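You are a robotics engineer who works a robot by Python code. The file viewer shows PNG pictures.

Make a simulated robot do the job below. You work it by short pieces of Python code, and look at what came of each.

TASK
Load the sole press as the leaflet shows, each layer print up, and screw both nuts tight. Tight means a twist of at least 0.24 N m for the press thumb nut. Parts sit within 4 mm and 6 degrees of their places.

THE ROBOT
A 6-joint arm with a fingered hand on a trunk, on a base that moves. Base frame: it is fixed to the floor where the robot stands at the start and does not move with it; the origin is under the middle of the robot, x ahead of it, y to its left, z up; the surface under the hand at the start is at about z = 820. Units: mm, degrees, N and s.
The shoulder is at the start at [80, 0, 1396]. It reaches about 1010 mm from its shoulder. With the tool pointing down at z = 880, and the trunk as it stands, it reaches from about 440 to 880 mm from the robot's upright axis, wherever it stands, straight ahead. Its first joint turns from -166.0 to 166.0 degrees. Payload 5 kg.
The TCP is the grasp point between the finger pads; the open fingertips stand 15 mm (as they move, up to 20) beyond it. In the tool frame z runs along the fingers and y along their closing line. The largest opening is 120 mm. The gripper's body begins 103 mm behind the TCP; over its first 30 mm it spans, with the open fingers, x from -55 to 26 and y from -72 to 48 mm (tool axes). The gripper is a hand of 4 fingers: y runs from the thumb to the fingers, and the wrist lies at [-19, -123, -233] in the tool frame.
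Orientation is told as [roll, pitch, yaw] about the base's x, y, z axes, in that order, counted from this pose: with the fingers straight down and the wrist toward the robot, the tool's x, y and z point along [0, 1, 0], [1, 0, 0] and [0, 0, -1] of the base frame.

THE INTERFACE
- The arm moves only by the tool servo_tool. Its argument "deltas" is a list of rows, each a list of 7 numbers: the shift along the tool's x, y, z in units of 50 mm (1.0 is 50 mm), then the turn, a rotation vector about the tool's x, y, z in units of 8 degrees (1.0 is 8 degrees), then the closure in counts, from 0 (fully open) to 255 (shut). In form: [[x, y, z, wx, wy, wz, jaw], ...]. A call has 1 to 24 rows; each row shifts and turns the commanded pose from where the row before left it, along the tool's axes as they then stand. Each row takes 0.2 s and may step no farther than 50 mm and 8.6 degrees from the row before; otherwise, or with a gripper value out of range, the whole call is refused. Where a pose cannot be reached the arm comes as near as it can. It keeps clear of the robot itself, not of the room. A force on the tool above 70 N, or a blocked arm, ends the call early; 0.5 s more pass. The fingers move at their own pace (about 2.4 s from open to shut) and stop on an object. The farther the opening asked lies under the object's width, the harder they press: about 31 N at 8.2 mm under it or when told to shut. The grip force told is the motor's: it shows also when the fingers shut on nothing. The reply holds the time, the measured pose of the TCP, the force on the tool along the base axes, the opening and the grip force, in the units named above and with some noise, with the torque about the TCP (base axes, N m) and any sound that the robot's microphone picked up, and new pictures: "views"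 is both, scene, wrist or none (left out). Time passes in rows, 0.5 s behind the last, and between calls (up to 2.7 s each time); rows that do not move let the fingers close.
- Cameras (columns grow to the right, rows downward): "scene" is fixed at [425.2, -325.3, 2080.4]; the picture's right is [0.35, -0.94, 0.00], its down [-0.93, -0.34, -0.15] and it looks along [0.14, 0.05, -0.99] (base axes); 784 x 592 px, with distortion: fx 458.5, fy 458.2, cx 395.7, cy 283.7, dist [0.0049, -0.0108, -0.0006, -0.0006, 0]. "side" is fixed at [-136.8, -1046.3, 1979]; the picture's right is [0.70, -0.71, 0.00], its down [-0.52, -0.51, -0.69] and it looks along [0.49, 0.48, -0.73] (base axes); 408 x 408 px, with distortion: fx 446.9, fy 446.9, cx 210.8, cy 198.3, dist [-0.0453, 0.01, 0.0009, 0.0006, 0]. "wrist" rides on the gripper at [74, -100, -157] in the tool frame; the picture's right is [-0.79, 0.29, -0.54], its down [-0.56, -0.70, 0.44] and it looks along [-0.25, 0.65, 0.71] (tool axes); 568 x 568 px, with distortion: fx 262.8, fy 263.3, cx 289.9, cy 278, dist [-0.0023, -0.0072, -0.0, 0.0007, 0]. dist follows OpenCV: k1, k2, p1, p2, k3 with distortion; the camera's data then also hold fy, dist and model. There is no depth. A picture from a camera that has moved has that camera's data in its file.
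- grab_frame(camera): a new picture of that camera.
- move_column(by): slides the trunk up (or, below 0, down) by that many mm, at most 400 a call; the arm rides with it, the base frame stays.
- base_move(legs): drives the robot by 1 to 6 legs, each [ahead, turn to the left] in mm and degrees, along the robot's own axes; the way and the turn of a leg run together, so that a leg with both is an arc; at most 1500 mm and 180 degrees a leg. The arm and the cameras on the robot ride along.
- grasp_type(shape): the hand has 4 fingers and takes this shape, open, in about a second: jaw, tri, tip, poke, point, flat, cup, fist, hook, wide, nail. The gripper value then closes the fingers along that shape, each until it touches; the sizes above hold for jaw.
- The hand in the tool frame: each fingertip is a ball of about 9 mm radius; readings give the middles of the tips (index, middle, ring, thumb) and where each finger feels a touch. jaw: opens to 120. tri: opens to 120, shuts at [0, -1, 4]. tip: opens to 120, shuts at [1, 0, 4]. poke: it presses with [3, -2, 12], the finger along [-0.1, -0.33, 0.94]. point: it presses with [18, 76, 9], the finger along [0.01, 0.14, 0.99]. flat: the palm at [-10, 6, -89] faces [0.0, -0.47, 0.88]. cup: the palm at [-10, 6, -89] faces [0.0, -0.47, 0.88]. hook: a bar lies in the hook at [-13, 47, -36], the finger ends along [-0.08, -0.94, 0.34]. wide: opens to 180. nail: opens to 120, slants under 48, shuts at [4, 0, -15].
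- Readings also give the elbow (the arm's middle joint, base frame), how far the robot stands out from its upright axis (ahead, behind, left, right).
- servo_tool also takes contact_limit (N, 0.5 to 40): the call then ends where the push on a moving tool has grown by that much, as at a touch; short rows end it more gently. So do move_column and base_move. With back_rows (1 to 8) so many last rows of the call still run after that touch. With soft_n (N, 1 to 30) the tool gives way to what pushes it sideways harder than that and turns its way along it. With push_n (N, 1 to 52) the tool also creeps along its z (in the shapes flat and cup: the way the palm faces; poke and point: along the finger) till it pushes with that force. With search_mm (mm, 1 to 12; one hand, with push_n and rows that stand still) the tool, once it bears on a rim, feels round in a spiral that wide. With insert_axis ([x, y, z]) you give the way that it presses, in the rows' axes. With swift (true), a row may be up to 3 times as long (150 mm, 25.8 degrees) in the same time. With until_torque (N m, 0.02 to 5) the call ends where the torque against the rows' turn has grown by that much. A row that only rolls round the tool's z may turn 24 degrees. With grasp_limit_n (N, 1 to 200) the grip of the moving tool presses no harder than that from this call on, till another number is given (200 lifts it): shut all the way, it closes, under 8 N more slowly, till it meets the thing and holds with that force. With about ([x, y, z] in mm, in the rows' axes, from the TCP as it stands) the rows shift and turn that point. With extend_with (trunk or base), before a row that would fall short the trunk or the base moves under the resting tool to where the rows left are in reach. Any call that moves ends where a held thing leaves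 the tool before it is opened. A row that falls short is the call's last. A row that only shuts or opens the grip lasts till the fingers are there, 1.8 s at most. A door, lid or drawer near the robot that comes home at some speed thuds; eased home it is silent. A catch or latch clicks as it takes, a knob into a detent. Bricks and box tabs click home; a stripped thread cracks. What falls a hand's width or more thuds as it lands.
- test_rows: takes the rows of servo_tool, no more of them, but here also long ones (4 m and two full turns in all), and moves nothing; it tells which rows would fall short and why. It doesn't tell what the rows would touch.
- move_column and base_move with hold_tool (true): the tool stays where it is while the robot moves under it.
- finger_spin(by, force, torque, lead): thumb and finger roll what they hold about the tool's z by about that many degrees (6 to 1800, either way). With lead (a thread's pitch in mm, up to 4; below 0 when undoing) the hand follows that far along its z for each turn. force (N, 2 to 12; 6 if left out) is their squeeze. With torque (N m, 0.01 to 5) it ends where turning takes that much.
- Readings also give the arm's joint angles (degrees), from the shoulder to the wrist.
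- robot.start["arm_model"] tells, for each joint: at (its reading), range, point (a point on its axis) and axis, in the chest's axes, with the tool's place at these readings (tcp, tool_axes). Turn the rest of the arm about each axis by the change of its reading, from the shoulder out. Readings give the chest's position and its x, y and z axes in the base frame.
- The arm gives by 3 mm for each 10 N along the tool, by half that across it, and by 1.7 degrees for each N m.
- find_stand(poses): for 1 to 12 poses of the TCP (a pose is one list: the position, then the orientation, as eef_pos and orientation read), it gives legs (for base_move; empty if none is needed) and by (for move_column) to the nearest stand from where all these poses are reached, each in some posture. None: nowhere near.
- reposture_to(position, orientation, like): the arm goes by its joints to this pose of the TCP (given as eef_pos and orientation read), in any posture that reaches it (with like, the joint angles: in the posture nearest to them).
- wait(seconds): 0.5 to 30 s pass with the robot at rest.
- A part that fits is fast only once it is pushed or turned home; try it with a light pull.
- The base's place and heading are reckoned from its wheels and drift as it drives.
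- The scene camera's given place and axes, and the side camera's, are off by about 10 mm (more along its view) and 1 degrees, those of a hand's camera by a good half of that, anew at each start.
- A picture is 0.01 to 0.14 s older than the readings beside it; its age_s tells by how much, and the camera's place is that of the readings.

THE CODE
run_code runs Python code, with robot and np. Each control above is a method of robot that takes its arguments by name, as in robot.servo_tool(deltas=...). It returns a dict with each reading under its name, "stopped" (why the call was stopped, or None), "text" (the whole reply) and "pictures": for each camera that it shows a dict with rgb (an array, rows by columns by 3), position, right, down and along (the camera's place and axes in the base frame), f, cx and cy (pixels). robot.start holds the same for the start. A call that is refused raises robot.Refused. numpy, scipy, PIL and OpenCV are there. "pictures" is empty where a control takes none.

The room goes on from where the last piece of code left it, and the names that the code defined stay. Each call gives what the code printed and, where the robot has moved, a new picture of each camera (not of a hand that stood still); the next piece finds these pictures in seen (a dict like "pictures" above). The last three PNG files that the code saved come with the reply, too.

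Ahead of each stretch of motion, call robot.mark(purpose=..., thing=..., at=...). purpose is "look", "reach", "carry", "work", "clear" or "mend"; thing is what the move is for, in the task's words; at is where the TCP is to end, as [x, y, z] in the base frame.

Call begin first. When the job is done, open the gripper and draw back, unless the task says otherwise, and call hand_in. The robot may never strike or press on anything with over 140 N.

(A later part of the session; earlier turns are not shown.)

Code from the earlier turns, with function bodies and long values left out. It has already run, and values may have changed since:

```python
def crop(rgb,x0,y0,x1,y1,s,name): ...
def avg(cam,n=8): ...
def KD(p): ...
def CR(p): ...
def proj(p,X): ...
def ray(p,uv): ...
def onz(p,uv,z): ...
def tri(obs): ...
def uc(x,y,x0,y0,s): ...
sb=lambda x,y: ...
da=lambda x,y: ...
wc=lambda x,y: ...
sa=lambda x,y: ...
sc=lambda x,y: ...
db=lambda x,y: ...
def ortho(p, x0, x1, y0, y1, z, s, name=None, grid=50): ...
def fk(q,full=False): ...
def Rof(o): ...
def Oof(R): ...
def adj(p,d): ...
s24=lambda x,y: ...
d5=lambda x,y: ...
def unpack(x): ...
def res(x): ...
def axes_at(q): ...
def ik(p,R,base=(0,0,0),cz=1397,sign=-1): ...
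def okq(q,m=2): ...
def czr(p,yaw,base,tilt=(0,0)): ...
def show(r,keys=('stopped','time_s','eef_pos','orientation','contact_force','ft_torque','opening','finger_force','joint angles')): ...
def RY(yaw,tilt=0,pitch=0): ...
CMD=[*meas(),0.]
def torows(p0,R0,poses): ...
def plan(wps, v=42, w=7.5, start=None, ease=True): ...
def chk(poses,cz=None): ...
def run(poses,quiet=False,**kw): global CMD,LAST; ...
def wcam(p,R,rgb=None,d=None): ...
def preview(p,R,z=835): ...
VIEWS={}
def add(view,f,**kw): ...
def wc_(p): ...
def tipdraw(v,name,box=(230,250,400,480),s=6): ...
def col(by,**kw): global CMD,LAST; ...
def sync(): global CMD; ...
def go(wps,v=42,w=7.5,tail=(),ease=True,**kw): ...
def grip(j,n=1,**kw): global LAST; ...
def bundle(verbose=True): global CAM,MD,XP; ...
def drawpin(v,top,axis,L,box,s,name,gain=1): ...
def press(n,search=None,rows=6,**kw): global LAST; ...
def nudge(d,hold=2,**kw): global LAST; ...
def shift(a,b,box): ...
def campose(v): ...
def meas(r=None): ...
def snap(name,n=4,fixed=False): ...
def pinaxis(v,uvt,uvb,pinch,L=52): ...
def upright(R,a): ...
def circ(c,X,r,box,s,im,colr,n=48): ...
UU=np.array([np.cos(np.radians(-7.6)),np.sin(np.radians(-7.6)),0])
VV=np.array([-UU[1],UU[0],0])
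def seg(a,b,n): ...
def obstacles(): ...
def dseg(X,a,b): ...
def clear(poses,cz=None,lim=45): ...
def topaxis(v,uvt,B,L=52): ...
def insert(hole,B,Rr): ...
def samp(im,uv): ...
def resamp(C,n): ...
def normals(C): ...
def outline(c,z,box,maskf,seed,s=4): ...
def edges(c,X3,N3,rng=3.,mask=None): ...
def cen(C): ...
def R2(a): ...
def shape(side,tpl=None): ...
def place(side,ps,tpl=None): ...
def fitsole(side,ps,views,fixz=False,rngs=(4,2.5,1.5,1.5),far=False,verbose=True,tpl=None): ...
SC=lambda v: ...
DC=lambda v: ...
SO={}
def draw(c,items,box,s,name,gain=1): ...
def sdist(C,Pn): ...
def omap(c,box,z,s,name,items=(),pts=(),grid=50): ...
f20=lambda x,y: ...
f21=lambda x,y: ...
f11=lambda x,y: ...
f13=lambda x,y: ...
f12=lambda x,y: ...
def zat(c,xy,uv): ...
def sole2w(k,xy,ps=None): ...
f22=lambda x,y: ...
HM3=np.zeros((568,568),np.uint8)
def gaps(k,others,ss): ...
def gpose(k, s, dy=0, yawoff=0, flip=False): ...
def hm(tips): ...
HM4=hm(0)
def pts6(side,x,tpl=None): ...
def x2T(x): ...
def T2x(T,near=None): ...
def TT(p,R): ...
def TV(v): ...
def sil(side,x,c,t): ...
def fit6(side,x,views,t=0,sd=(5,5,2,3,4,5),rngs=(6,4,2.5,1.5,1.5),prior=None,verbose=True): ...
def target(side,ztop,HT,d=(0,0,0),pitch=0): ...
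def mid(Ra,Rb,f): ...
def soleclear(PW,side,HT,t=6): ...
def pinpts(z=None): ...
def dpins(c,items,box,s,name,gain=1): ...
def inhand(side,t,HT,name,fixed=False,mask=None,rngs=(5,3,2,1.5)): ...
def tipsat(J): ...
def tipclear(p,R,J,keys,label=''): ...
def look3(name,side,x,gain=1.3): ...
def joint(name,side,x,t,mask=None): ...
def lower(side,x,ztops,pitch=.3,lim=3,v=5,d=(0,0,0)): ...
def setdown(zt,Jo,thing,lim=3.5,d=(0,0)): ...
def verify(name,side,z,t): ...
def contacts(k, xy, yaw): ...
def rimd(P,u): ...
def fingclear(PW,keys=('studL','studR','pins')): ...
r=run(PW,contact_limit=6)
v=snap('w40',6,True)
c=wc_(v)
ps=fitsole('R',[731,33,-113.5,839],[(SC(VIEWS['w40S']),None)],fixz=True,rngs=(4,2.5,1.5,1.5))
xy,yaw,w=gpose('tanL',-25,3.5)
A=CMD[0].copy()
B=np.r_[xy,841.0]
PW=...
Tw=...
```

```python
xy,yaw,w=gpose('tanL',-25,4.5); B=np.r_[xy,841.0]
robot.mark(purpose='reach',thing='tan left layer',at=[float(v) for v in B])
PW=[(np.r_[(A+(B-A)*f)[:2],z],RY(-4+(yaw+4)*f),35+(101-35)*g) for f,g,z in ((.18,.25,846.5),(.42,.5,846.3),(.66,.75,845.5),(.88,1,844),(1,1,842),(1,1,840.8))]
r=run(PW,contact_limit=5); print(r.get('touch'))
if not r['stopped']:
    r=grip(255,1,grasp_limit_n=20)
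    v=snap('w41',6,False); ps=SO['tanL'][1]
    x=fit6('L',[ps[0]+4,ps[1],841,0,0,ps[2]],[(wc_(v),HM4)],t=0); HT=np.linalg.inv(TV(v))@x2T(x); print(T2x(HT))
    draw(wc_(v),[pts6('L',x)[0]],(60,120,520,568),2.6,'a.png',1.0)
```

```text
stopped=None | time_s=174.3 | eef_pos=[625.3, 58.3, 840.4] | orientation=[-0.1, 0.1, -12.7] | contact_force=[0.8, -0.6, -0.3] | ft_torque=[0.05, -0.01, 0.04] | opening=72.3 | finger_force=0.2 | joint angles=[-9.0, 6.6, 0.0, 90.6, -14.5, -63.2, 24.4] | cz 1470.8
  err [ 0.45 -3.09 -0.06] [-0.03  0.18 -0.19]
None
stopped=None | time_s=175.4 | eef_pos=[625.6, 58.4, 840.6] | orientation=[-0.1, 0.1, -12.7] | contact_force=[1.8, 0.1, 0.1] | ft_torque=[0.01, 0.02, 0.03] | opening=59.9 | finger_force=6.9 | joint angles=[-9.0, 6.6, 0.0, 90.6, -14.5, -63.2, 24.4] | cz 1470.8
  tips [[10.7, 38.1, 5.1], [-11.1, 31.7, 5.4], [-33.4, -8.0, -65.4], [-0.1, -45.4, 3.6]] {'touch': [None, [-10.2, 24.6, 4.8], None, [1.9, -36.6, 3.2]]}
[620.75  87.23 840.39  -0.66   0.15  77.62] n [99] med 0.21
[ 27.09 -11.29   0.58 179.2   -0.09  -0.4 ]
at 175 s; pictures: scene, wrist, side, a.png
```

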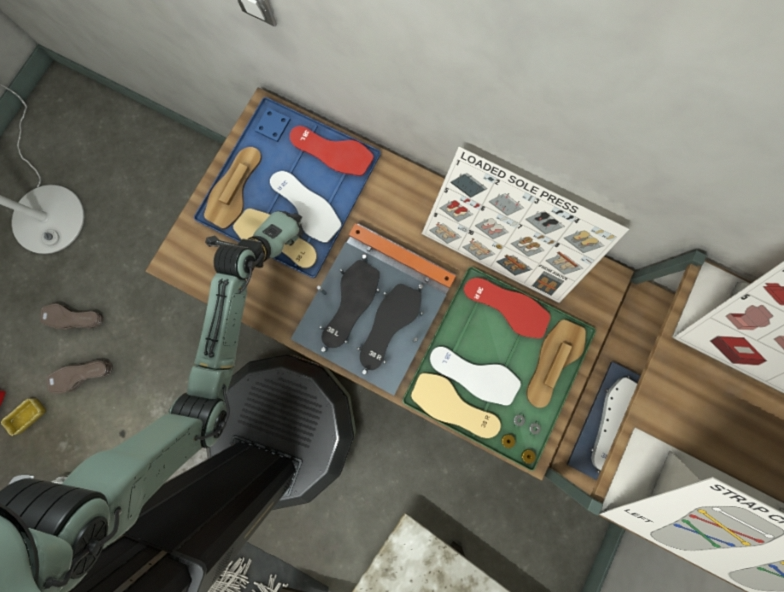

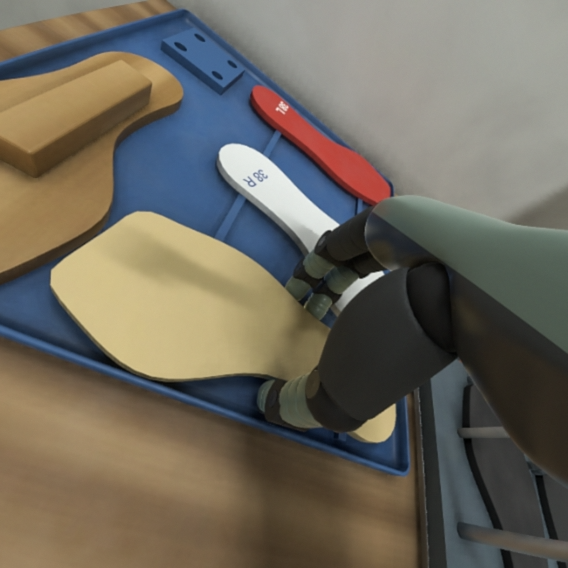

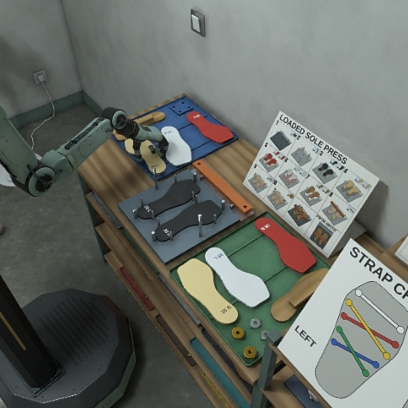

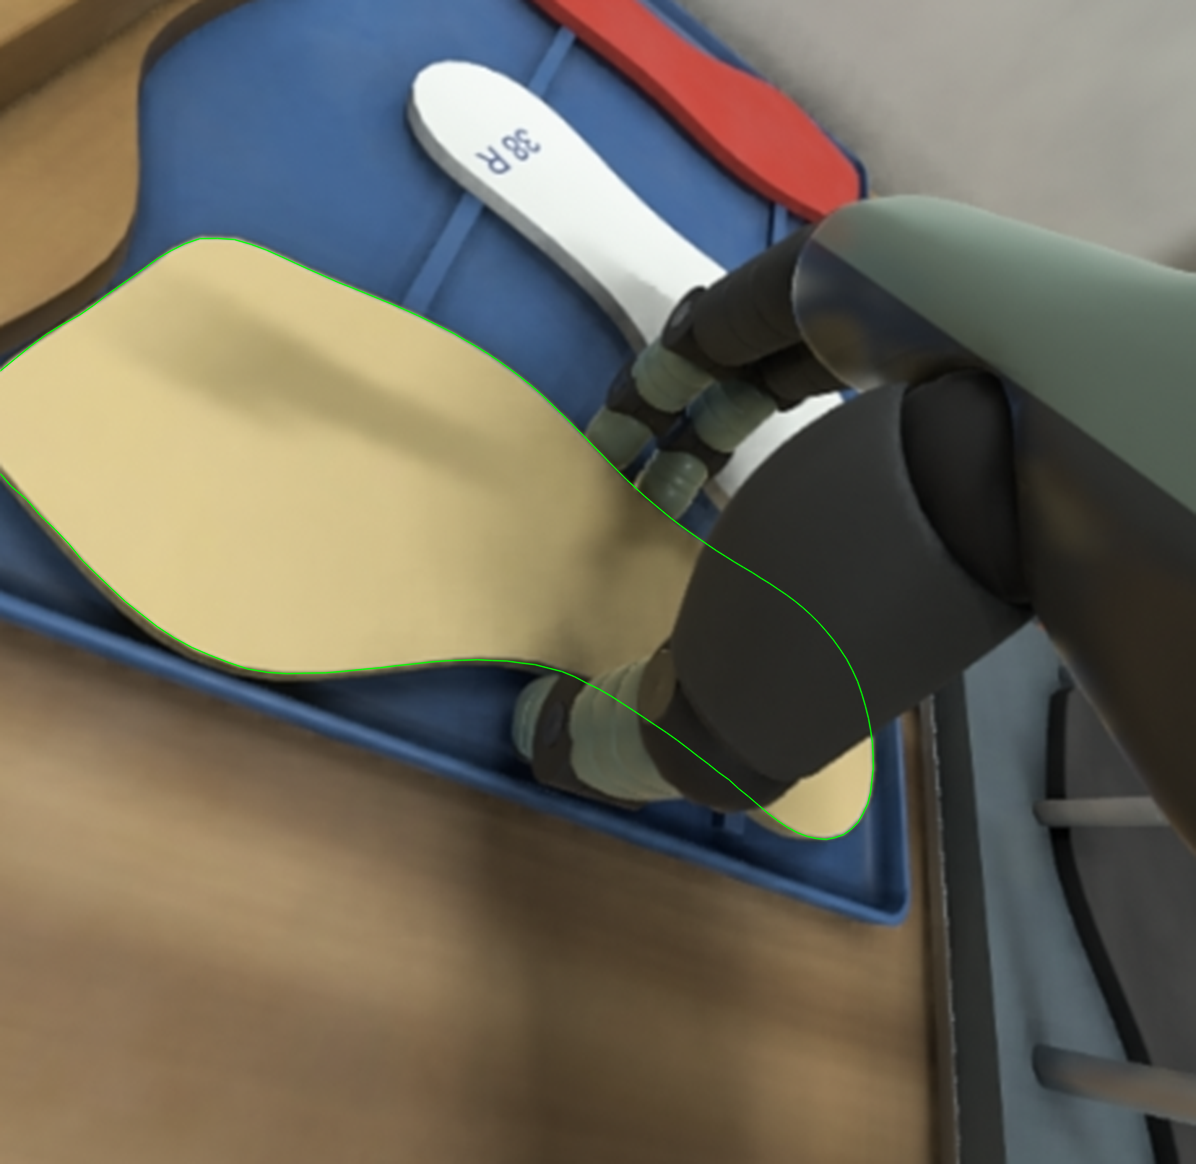

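```python
f=robot.grab_frame(camera='wrist'); print({k:f[k] for k in f if k not in('pictures','text')})
v,x,HT=inhand('L',0,HT,'w41',rngs=(3,2,1.5))
sync(); p0,R0=CMD[0].copy(),CMD[1]
pT,RT=target('L',905,HT,pitch=-1.5); print(pT,Oof(RT))
W=[(p0+[1,0,40],R0,255),(p0+[-4,-14,118],RY(-22),255),([575,-55,985],RY(-58),255),(np.r_[pT[:2]+[6,8],978],mid(RY(-58),RT,.92),255),(np.r_[pT[:2],945],RT,255),(pT,RT,255)]
PW=plan(W,v=36,w=6.5); chk(PW); clear(PW); soleclear(PW,'L',HT,9); fingclear([(p,R,125) for p,R,j in PW])
```

```text
{'stopped': None, 'taken': ''}
[620.75  87.23 840.38  -0.67   0.15  77.62] n [99] med 0.21
  off nest [ 99.03 264.96  85.71] in hand [ 27.09 -11.29   0.59 179.18  -0.1   -0.4 ]
[ 493.25 -184.9   904.68] [  1.59   0.83 -98.47]
18 rows; q min [ -10.    5.    0.   94.  -39. -111.   23.] max [  9.  10.   0. 114. -14. -66.  80.]
clearance {}
sole clearance {'studL': (30, 12), 'pins': (9, 17)}
finger clearance {(2, 'studL'): (20, 12)}
at 175 s; pictures: none, as the robot has not moved
```

```python
robot.mark(purpose='carry',thing='tan left layer',at=[float(pT[0]),float(pT[1]),860.])
r=run([(p0+[0,0,0],R0,255),(p0+[0,0,5],R0,255),(p0+[0.5,0,18],R0,255),(p0+[1,0,40],R0,255)]); print(r.get('touch'),r['fingertips'])
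v,x,H=inhand('L',0,HT,'w42',rngs=(8,5,3,2,1.5))
draw(wc_(v),[pts6('L',x)[0]],(0,120,460,568),2.6,'a.png',1.0)
```

```text
stopped=None | time_s=176.7 | eef_pos=[625.4, 57.1, 881.0] | orientation=[-0.1, 0.0, -12.7] | contact_force=[0.2, -0.2, -1.1] | ft_torque=[-0.04, 0.0, 0.04] | opening=53.9 | finger_force=20.1 | joint angles=[-8.9, 6.9, 0.0, 96.9, -13.8, -69.4, 22.6] | cz 1470.7
  err [-0.8  -0.72  1.04] [-0.11 -0.11  0.06]
[[11.9, 30.2, 4.4], [-11.2, 25.8, 3.9], None, [0.8, -35.1, 4.3]] [[11.3, 35.7, 5.3], [-12.7, 30.0, 3.9], [-32.7, -5.9, -75.7], [-0.1, -42.8, 3.4]]
[620.26  86.58 881.41  -1.8    1.67  77.74] n [94] med 0.25
  off nest [ 98.55 264.31  85.83] in hand [ 27.02 -11.95   0.53 178.19  -1.53  -0.46]
at 177 s; pictures: scene, wrist, side, a.png
```

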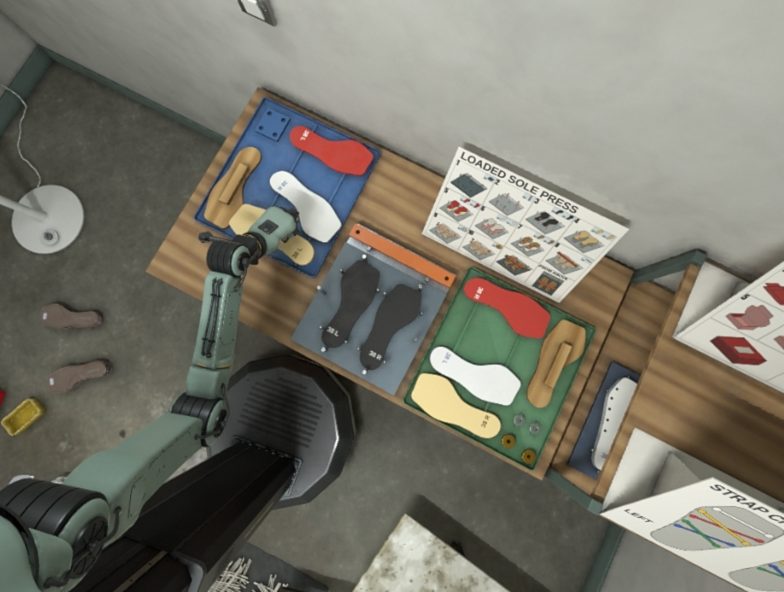

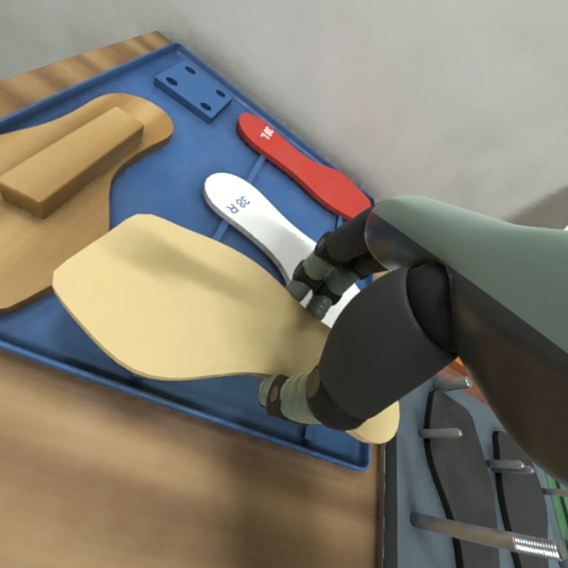

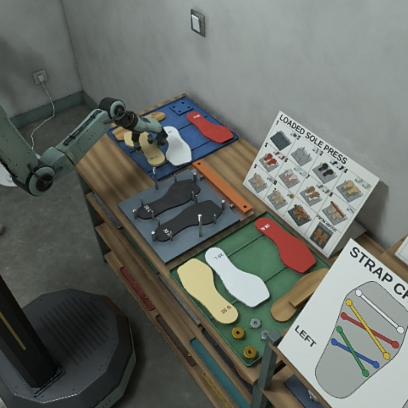

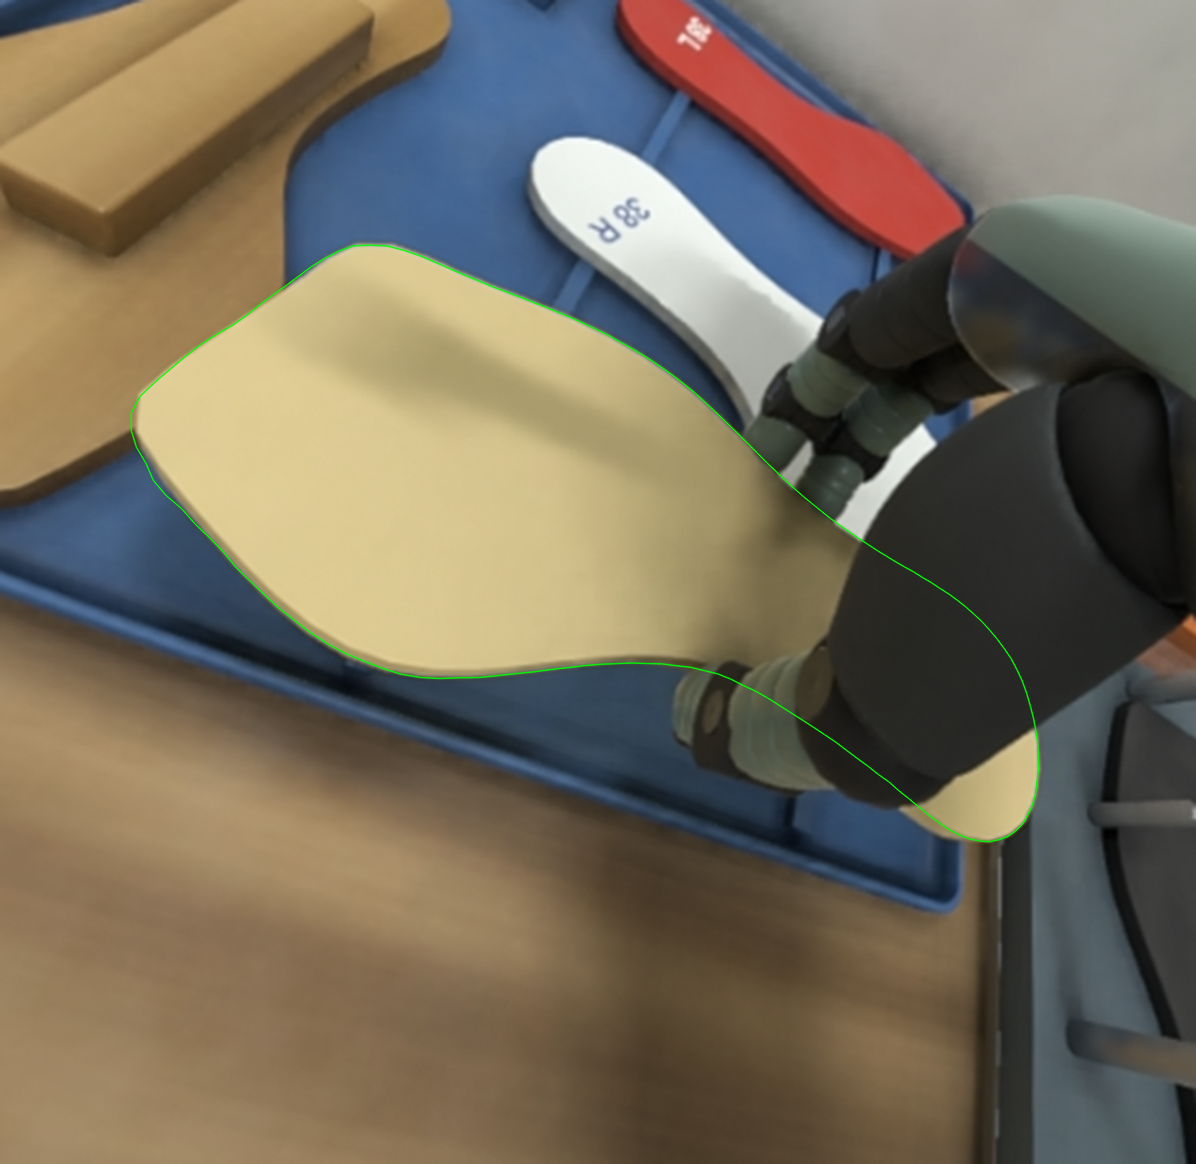

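```python
HT=H; sync(); p0,R0=CMD[0].copy(),CMD[1]
pT,RT=target('L',908,HT,pitch=-0.7); print(pT,Oof(RT))
W=[(p0+[-4,-12,78],RY(-22),255),([575,-55,985],RY(-58),255),(np.r_[pT[:2]+[6,8],978],mid(RY(-58),RT,.92),255),(np.r_[pT[:2],945],RT,255),(pT,RT,255)]
PW=plan(W,v=36,w=6.5); soleclear(PW,'L',HT,9)
r=run(PW); print(r.get('touch'))
v,x,H=inhand('L',0,HT,'w43',True,rngs=(8,5,3,2,1.5)); xj=joint('w43','L',x,0)
look3('w43','L',xj,1.0)
```

```text
[ 493.22 -185.52  907.11] [  2.22   1.83 -98.53]
sole clearance {'studL': (30, 11), 'pins': (14, 16)}
stopped=None | time_s=180.5 | eef_pos=[493.7, -185.1, 904.4] | orientation=[1.9, 2.1, -98.6] | contact_force=[-0.8, -0.2, -2.8] | ft_torque=[-0.02, 0.07, -0.01] | opening=53.1 | finger_force=20.0 | joint angles=[9.4, 5.1, 0.0, 103.6, -36.0, -103.3, 79.6] | cz 1470.8
  err [-0.93  0.8  -1.98] [ 0.13  0.36 -0.11]
[[12.6, 30.1, 5.2], [-11.1, 25.6, 4.3], None, [1.4, -34.2, 3.6]]
[ 520.79 -177.    905.48    0.19    0.4    -7.95] n [96] med 0.26
  off nest [-0.92  0.73  0.14] in hand [ 27.   -11.92   0.91 178.3   -2.26  -0.69]
off nest: joint [-0.73  0.55  0.01] scene [ 0.44 -0.03 -0.4 ] z,roll,pitch [905.18   0.25   0.57]
at 180 s; pictures: scene, wrist, side, a.png, b.png, c.png
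```

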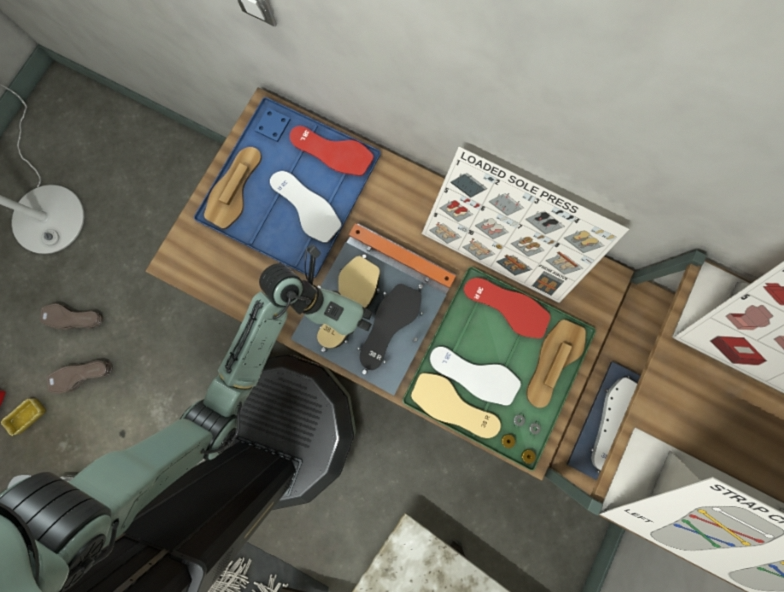

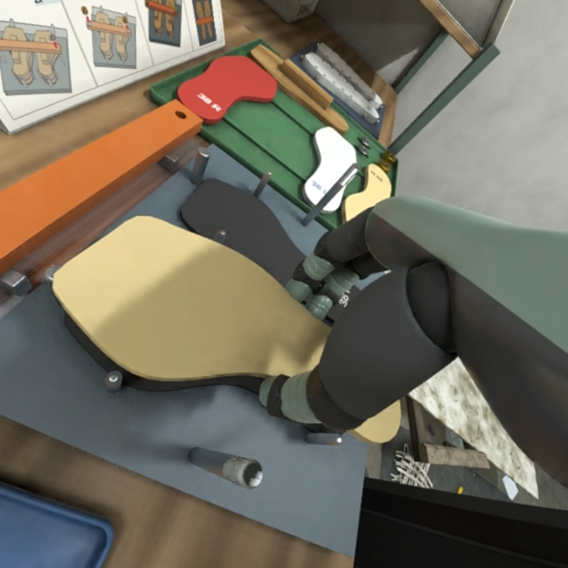

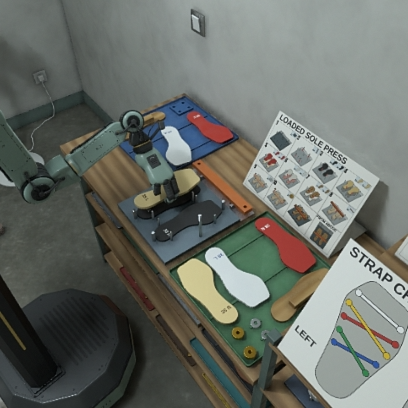

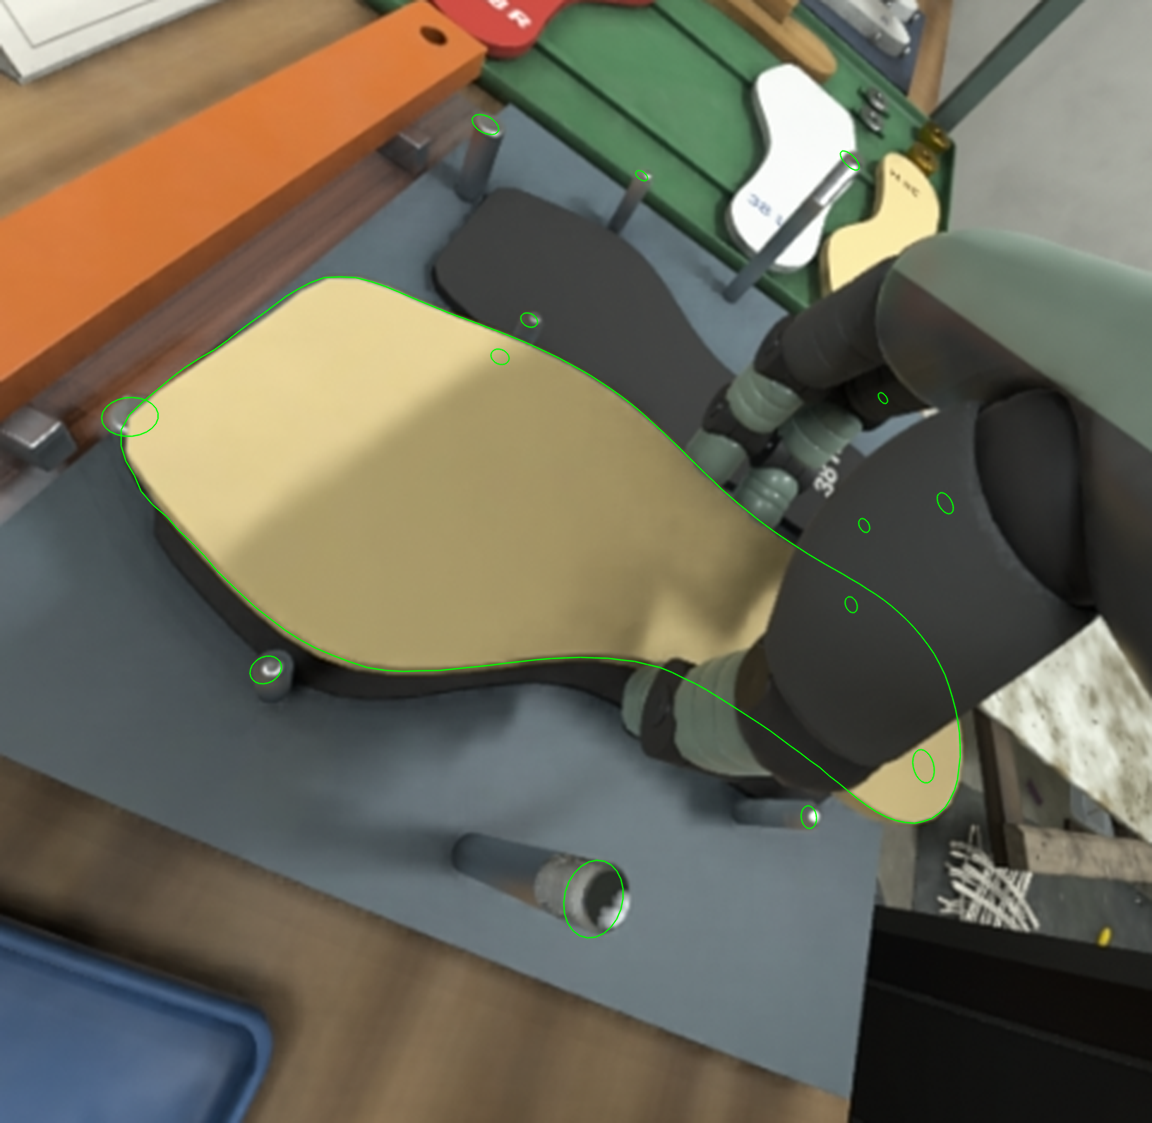

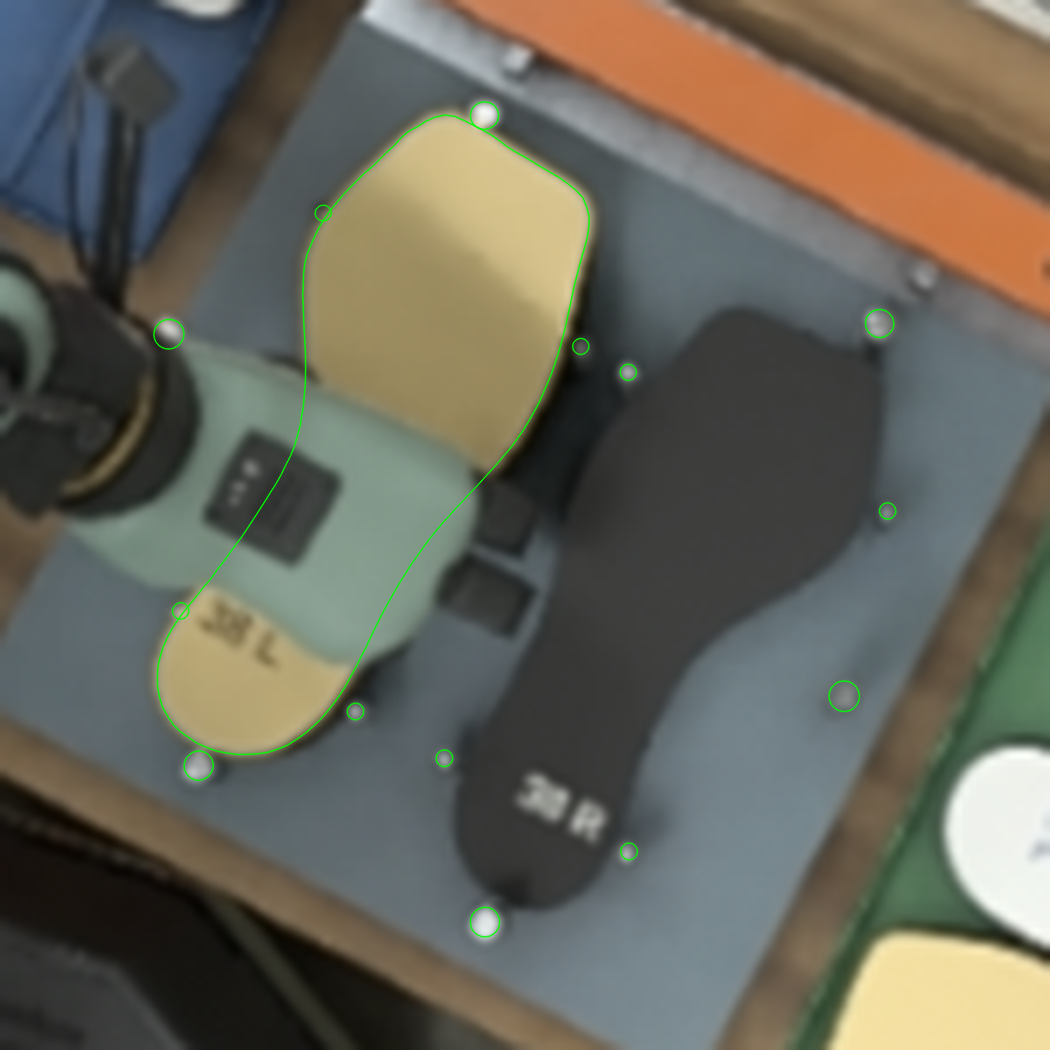

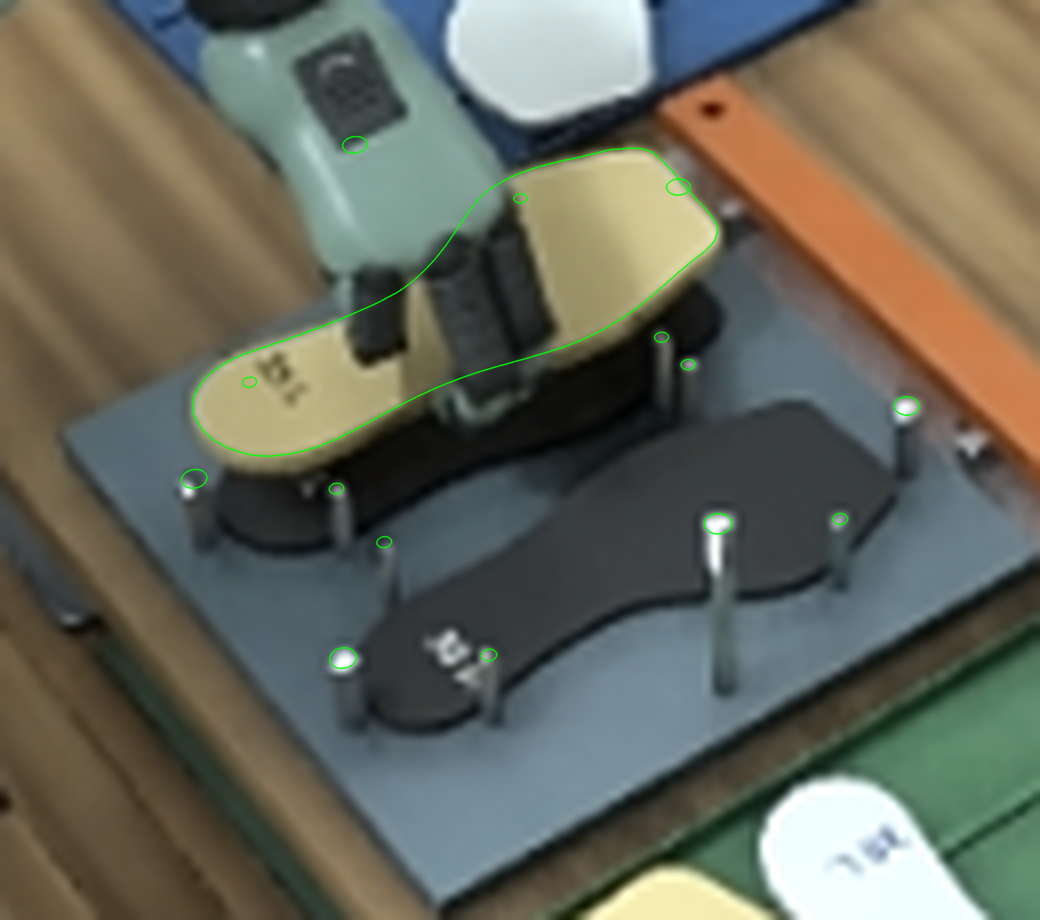

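```python
r=lower('L',xj,[898,881,859.3],pitch=.1,lim=3.5); print(r.get('touch'))
v,x,H=inhand('L',0,H,'w44',True,rngs=(5,3,2,1.5)); xj=joint('w44','L',x,0)
```

```text
stopped=stopped in row 10: the force on the tool changed by as much as was asked; the commanded pose now lies on the row's line, as far along as the tool got | time_s=183.3 | eef_pos=[494.1, -183.3, 862.2] | orientation=[2.7, 1.8, -98.5] | contact_force=[0.7, 0.0, -0.8] | ft_torque=[-0.03, 0.02, 0.0] | opening=52.8 | finger_force=20.3 | joint angles=[9.2, 3.8, 0.0, 97.8, -35.5, -97.1, 84.3] | cz 1470.8
  err [0.78 1.17 2.75] [ 0.07 -0.26 -0.14]
[[11.3, 30.3, 4.4], [-11.4, 24.9, 4.7], None, [0.9, -35.3, 4.7]]
[ 522.08 -177.34  861.89    0.99   -0.15   -7.93] n [94] med 0.19
  off nest [0.37 0.38 0.16] in hand [ 27.49 -10.79   1.49 179.26  -2.43  -0.65]
off nest: joint [0.37 0.39 0.14] scene [0.81 0.41 0.05] z,roll,pitch [861.93   1.18  -0.19]
at 183 s; pictures: scene, wrist, side
```

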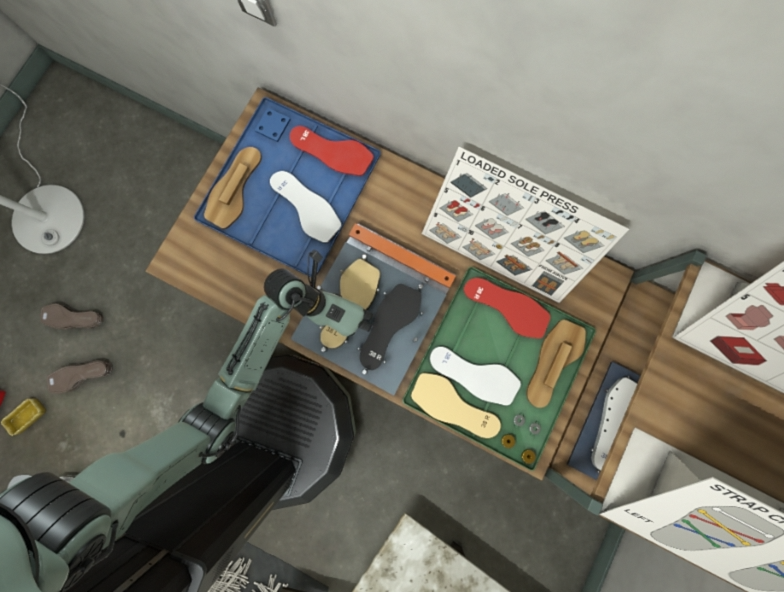

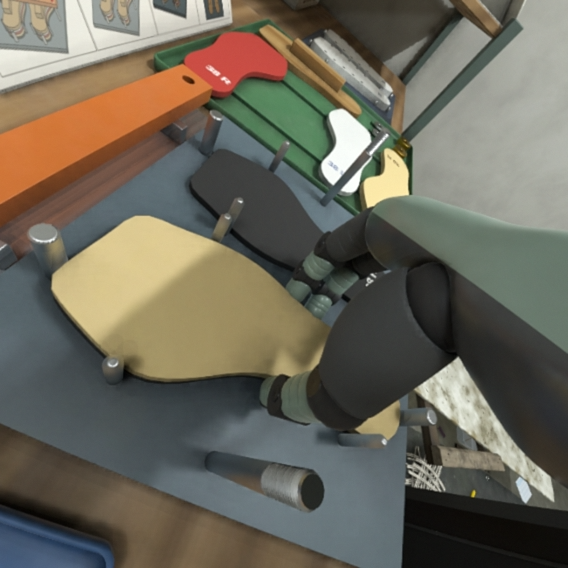

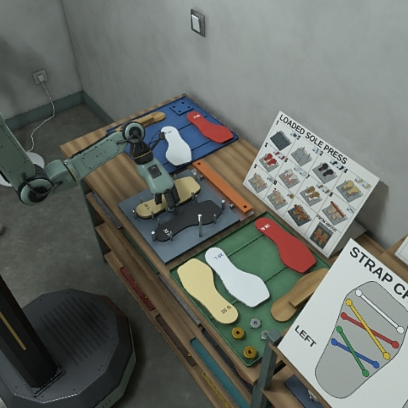

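```python
p,R=meas(); robot.mark(purpose='clear',thing='tan left layer',at=[float(p[0]),float(p[1]),968.]); r=grip(103)
x=verify('w45','L',860,0)
S_=SC(VIEWS['w45S'])
for k in ('tanR','whL'):
    ps=fitsole(SO[k][0],SO[k][1],[(S_,None),(DC(VIEWS['w45D']),None)],fixz=True,rngs=(2,1.5,1.5))
omap(S_,(260,760,-830,-380),839,2.4,'b.png',[place(*SO[k])[0] for k in ('tanR','whL','redR','padG')])
for s in (-45,-35,-28,-20,-10):
    xy,yaw,w=gpose('tanR',s); print(s,np.round(xy,1),round(yaw,1),round(w,1),contacts('tanR',xy,yaw))
gaps('tanR',['whL'],(-60,-50,-40,-30,-20,-10,0))
```

```text
stopped=None | time_s=184.8 | eef_pos=[494.2, -183.3, 862.2] | orientation=[2.7, 1.9, -98.5] | contact_force=[0.0, -0.1, 0.0] | ft_torque=[-0.01, 0.0, 0.03] | opening=71.8 | finger_force=0.0 | joint angles=[9.2, 3.8, 0.0, 97.8, -35.4, -97.0, 84.3] | cz 1470.8
  tips [[11.2, 43.7, 5.8], [-11.9, 43.6, 5.0], [-33.2, -7.8, -65.3], [-0.3, -45.7, 4.6]] {}
[ 522.31 -176.97  860.93   -0.01   -0.06   -7.97] n [96, 125, 149] med 0.18
lies off [0.59 0.76 0.12] top [860.93  -0.01  -0.06]
[ 352.83 -517.93   81.4   840.29] n [160, 160] med 0.21
[ 446.49 -556.58  -97.06  838.81] n [160, 160] med 0.19
-45 [ 340.9 -561.4] -8.7 57.5 [(np.float64(28.2), -1), (np.float64(29.5), 5), (np.float64(28.8), 6)]
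-35 [ 341.6 -551.4] -8.7 58.3 [(np.float64(30.0), -10), (np.float64(29.5), 4), (np.float64(29.0), 8)]
-28 [ 342.3 -544.4] -8.7 59.7 [(np.float64(32.2), -20), (np.float64(29.5), 2), (np.float64(30.0), 11)]
-20 [ 343.3 -536.5] -8.7 63.0 [(np.float64(35.5), -24), (np.float64(29.8), -2), (np.float64(31.5), 15)]
-10 [ 345.1 -526.6] -8.7 68.7 [(np.float64(40.2), -29), (np.float64(31.0), -13), (np.float64(34.5), 15)]
-60 [np.float64(49.5), np.float64(27.6)] | -50 [np.float64(49.5), np.float64(28.0)] | -40 [np.float64(49.5), np.float64(29.1)] | -30 [np.float64(49.5), np.float64(30.0)] | -20 [np.float64(49.5), np.float64(30.5)] | -10 [np.float64(49.5), np.float64(29.5)] | 0 [np.float64(49.5), np.float64(27.5)] | (straight side, arch side)
at 185 s; pictures: scene, wrist, side, b.png
```

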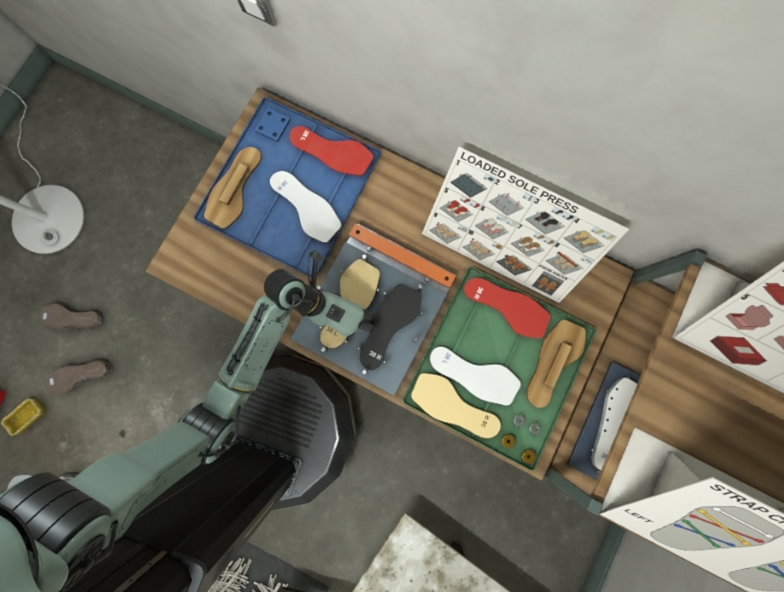

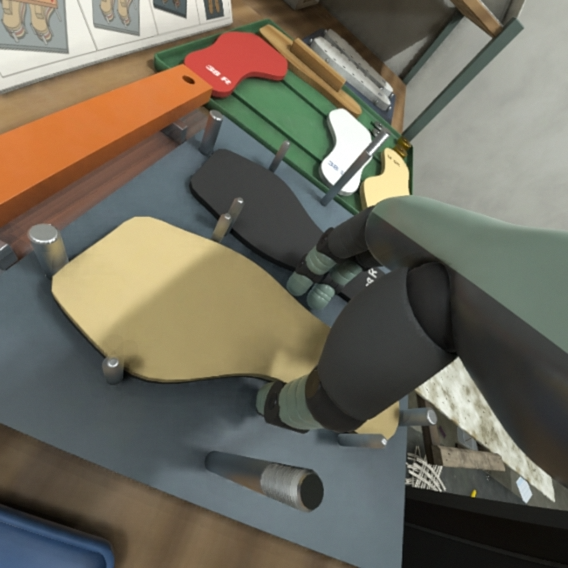

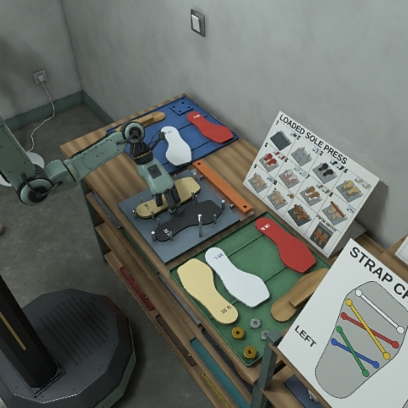

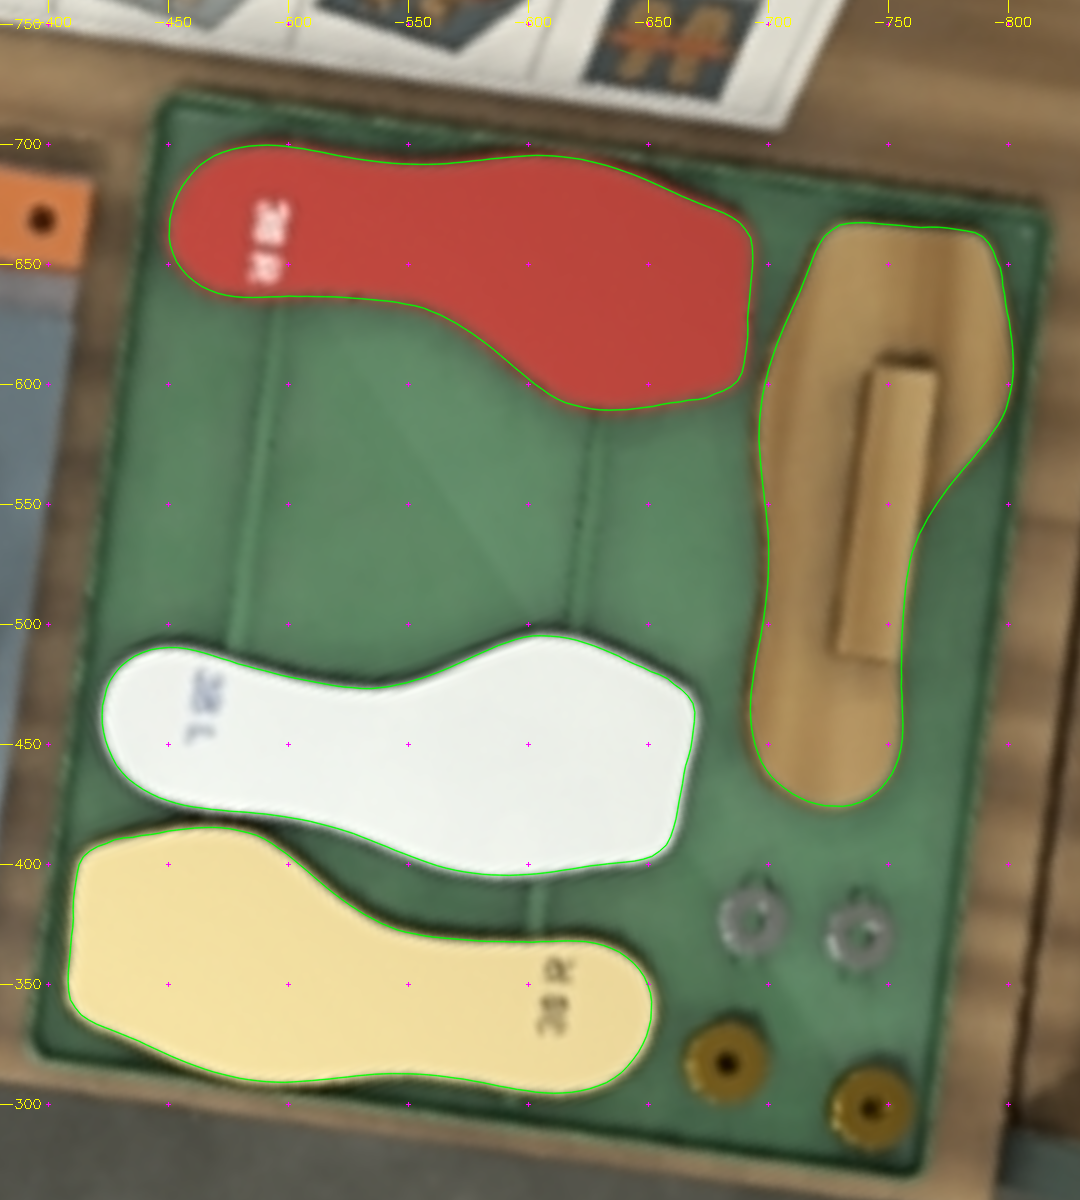

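```python
SO.pop('tanL',None); SO['tanR']=('R',np.array([352.9,-517.9,81.35,841.2])); SO['whL']=('L',np.array([446.6,-556.4,-97.05,838.8]))
sync(); p0,R0=CMD[0].copy(),CMD[1]
xy,yaw,w=gpose('tanR',-30,3); print(xy,yaw)
Tw=tipclear(np.r_[xy,848],RY(yaw),109,['tanR','whL']); print(rimd(Tw[2],371))
W=[(p0+[-2,-2,64],R0,103),([455,-262,955],RY(-72),109),([385,-420,950],RY(-36),109),(np.r_[xy+[3,10],905],RY(yaw-3),109),(np.r_[xy,868],RY(yaw),109)]
PW=plan(W); chk(PW); clear(PW); fingclear(PW)
```

```text
[ 344.64 -546.99] -8.649999999999977
 {'tanR': [14.7, 15.9, 11.8], 'whL': [15.7, 13.0, 100.9]}
[-1.7]
16 rows; q min [  10.   -2.    0.   64.  -37. -105.  -70.] max [ 76.  28.   0. 119.  35. -78.  82.]
clearance {}
finger clearance {(0, 'studR'): (9, 7), (1, 'studR'): (24, 7), (2, 'studL'): (26, 0)}
at 185 s; pictures: none, as the robot has not moved
```

```python
W=[(p0+[-2,-2,64],R0,103),([445,-255,962],RY(-74),109),([368,-415,962],RY(-36),109),(np.r_[xy+[1,10],908],RY(yaw-3),109),(np.r_[xy,868],RY(yaw),109)]
PW=plan(W); chk(PW); clear(PW); fingclear(PW)
robot.mark(purpose='clear',thing='tan left layer',at=[float(v) for v in W[0][0]])
r=go(W[:1],v=40,ease=False,quiet=True)
robot.mark(purpose='reach',thing='tan right layer',at=[float(xy[0]),float(xy[1]),848.])
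r=go(W[1:])
v=snap('w46',6,True); c=wc_(v)
for k in ('tanR','whL'):
    print(k); ps=fitsole(*SO[k],[(c,HM3)],fixz=True,rngs=(4,2.5,1.5,1.5))
rim=lambda u,z,v0,v1:np.array([UU*u+VV*t+[0,0,z] for t in np.linspace(v0,v1,20)])
draw(c,[place(*SO[k])[0] for k in ('tanR','whL')]+[rim(371,835.5,-600,-380)],(40,120,500,568),2.6,'a.png',1.0)
print(v['tips'])
```

```text
16 rows; q min [  10.   -3.    0.   64.  -37. -105.  -70.] max [ 76.  28.   0. 122.  35. -78.  82.]
clearance {}
finger clearance {(0, 'studR'): (29, 7), (2, 'studL'): (26, 0)}
stopped=None | time_s=188.9 | eef_pos=[344.9, -545.6, 867.2] | orientation=[-0.1, -0.1, -8.8] | contact_force=[0.2, 1.5, -0.7] | ft_torque=[0.03, -0.02, 0.05] | opening=68.2 | finger_force=0.1 | joint angles=[75.6, 27.6, 0.0, 64.2, 34.5, -77.8, -70.2] | cz 1470.8
  err [-0.19  1.04 -1.61] [-0.12 -0.1  -0.12]
tanR
[ 353.26 -517.73   81.44  841.2 ] n [101] med 0.27
whL
[ 445.88 -555.84  -97.43  838.8 ] n [81] med 0.13
[[ 10.5  43.4   5. ]
 [-10.8  43.1   4.2]
 [-32.7  -8.2 -64.7]
 [ -0.1 -44.    3.9]]
at 189 s; pictures: scene, wrist, side, a.png
```

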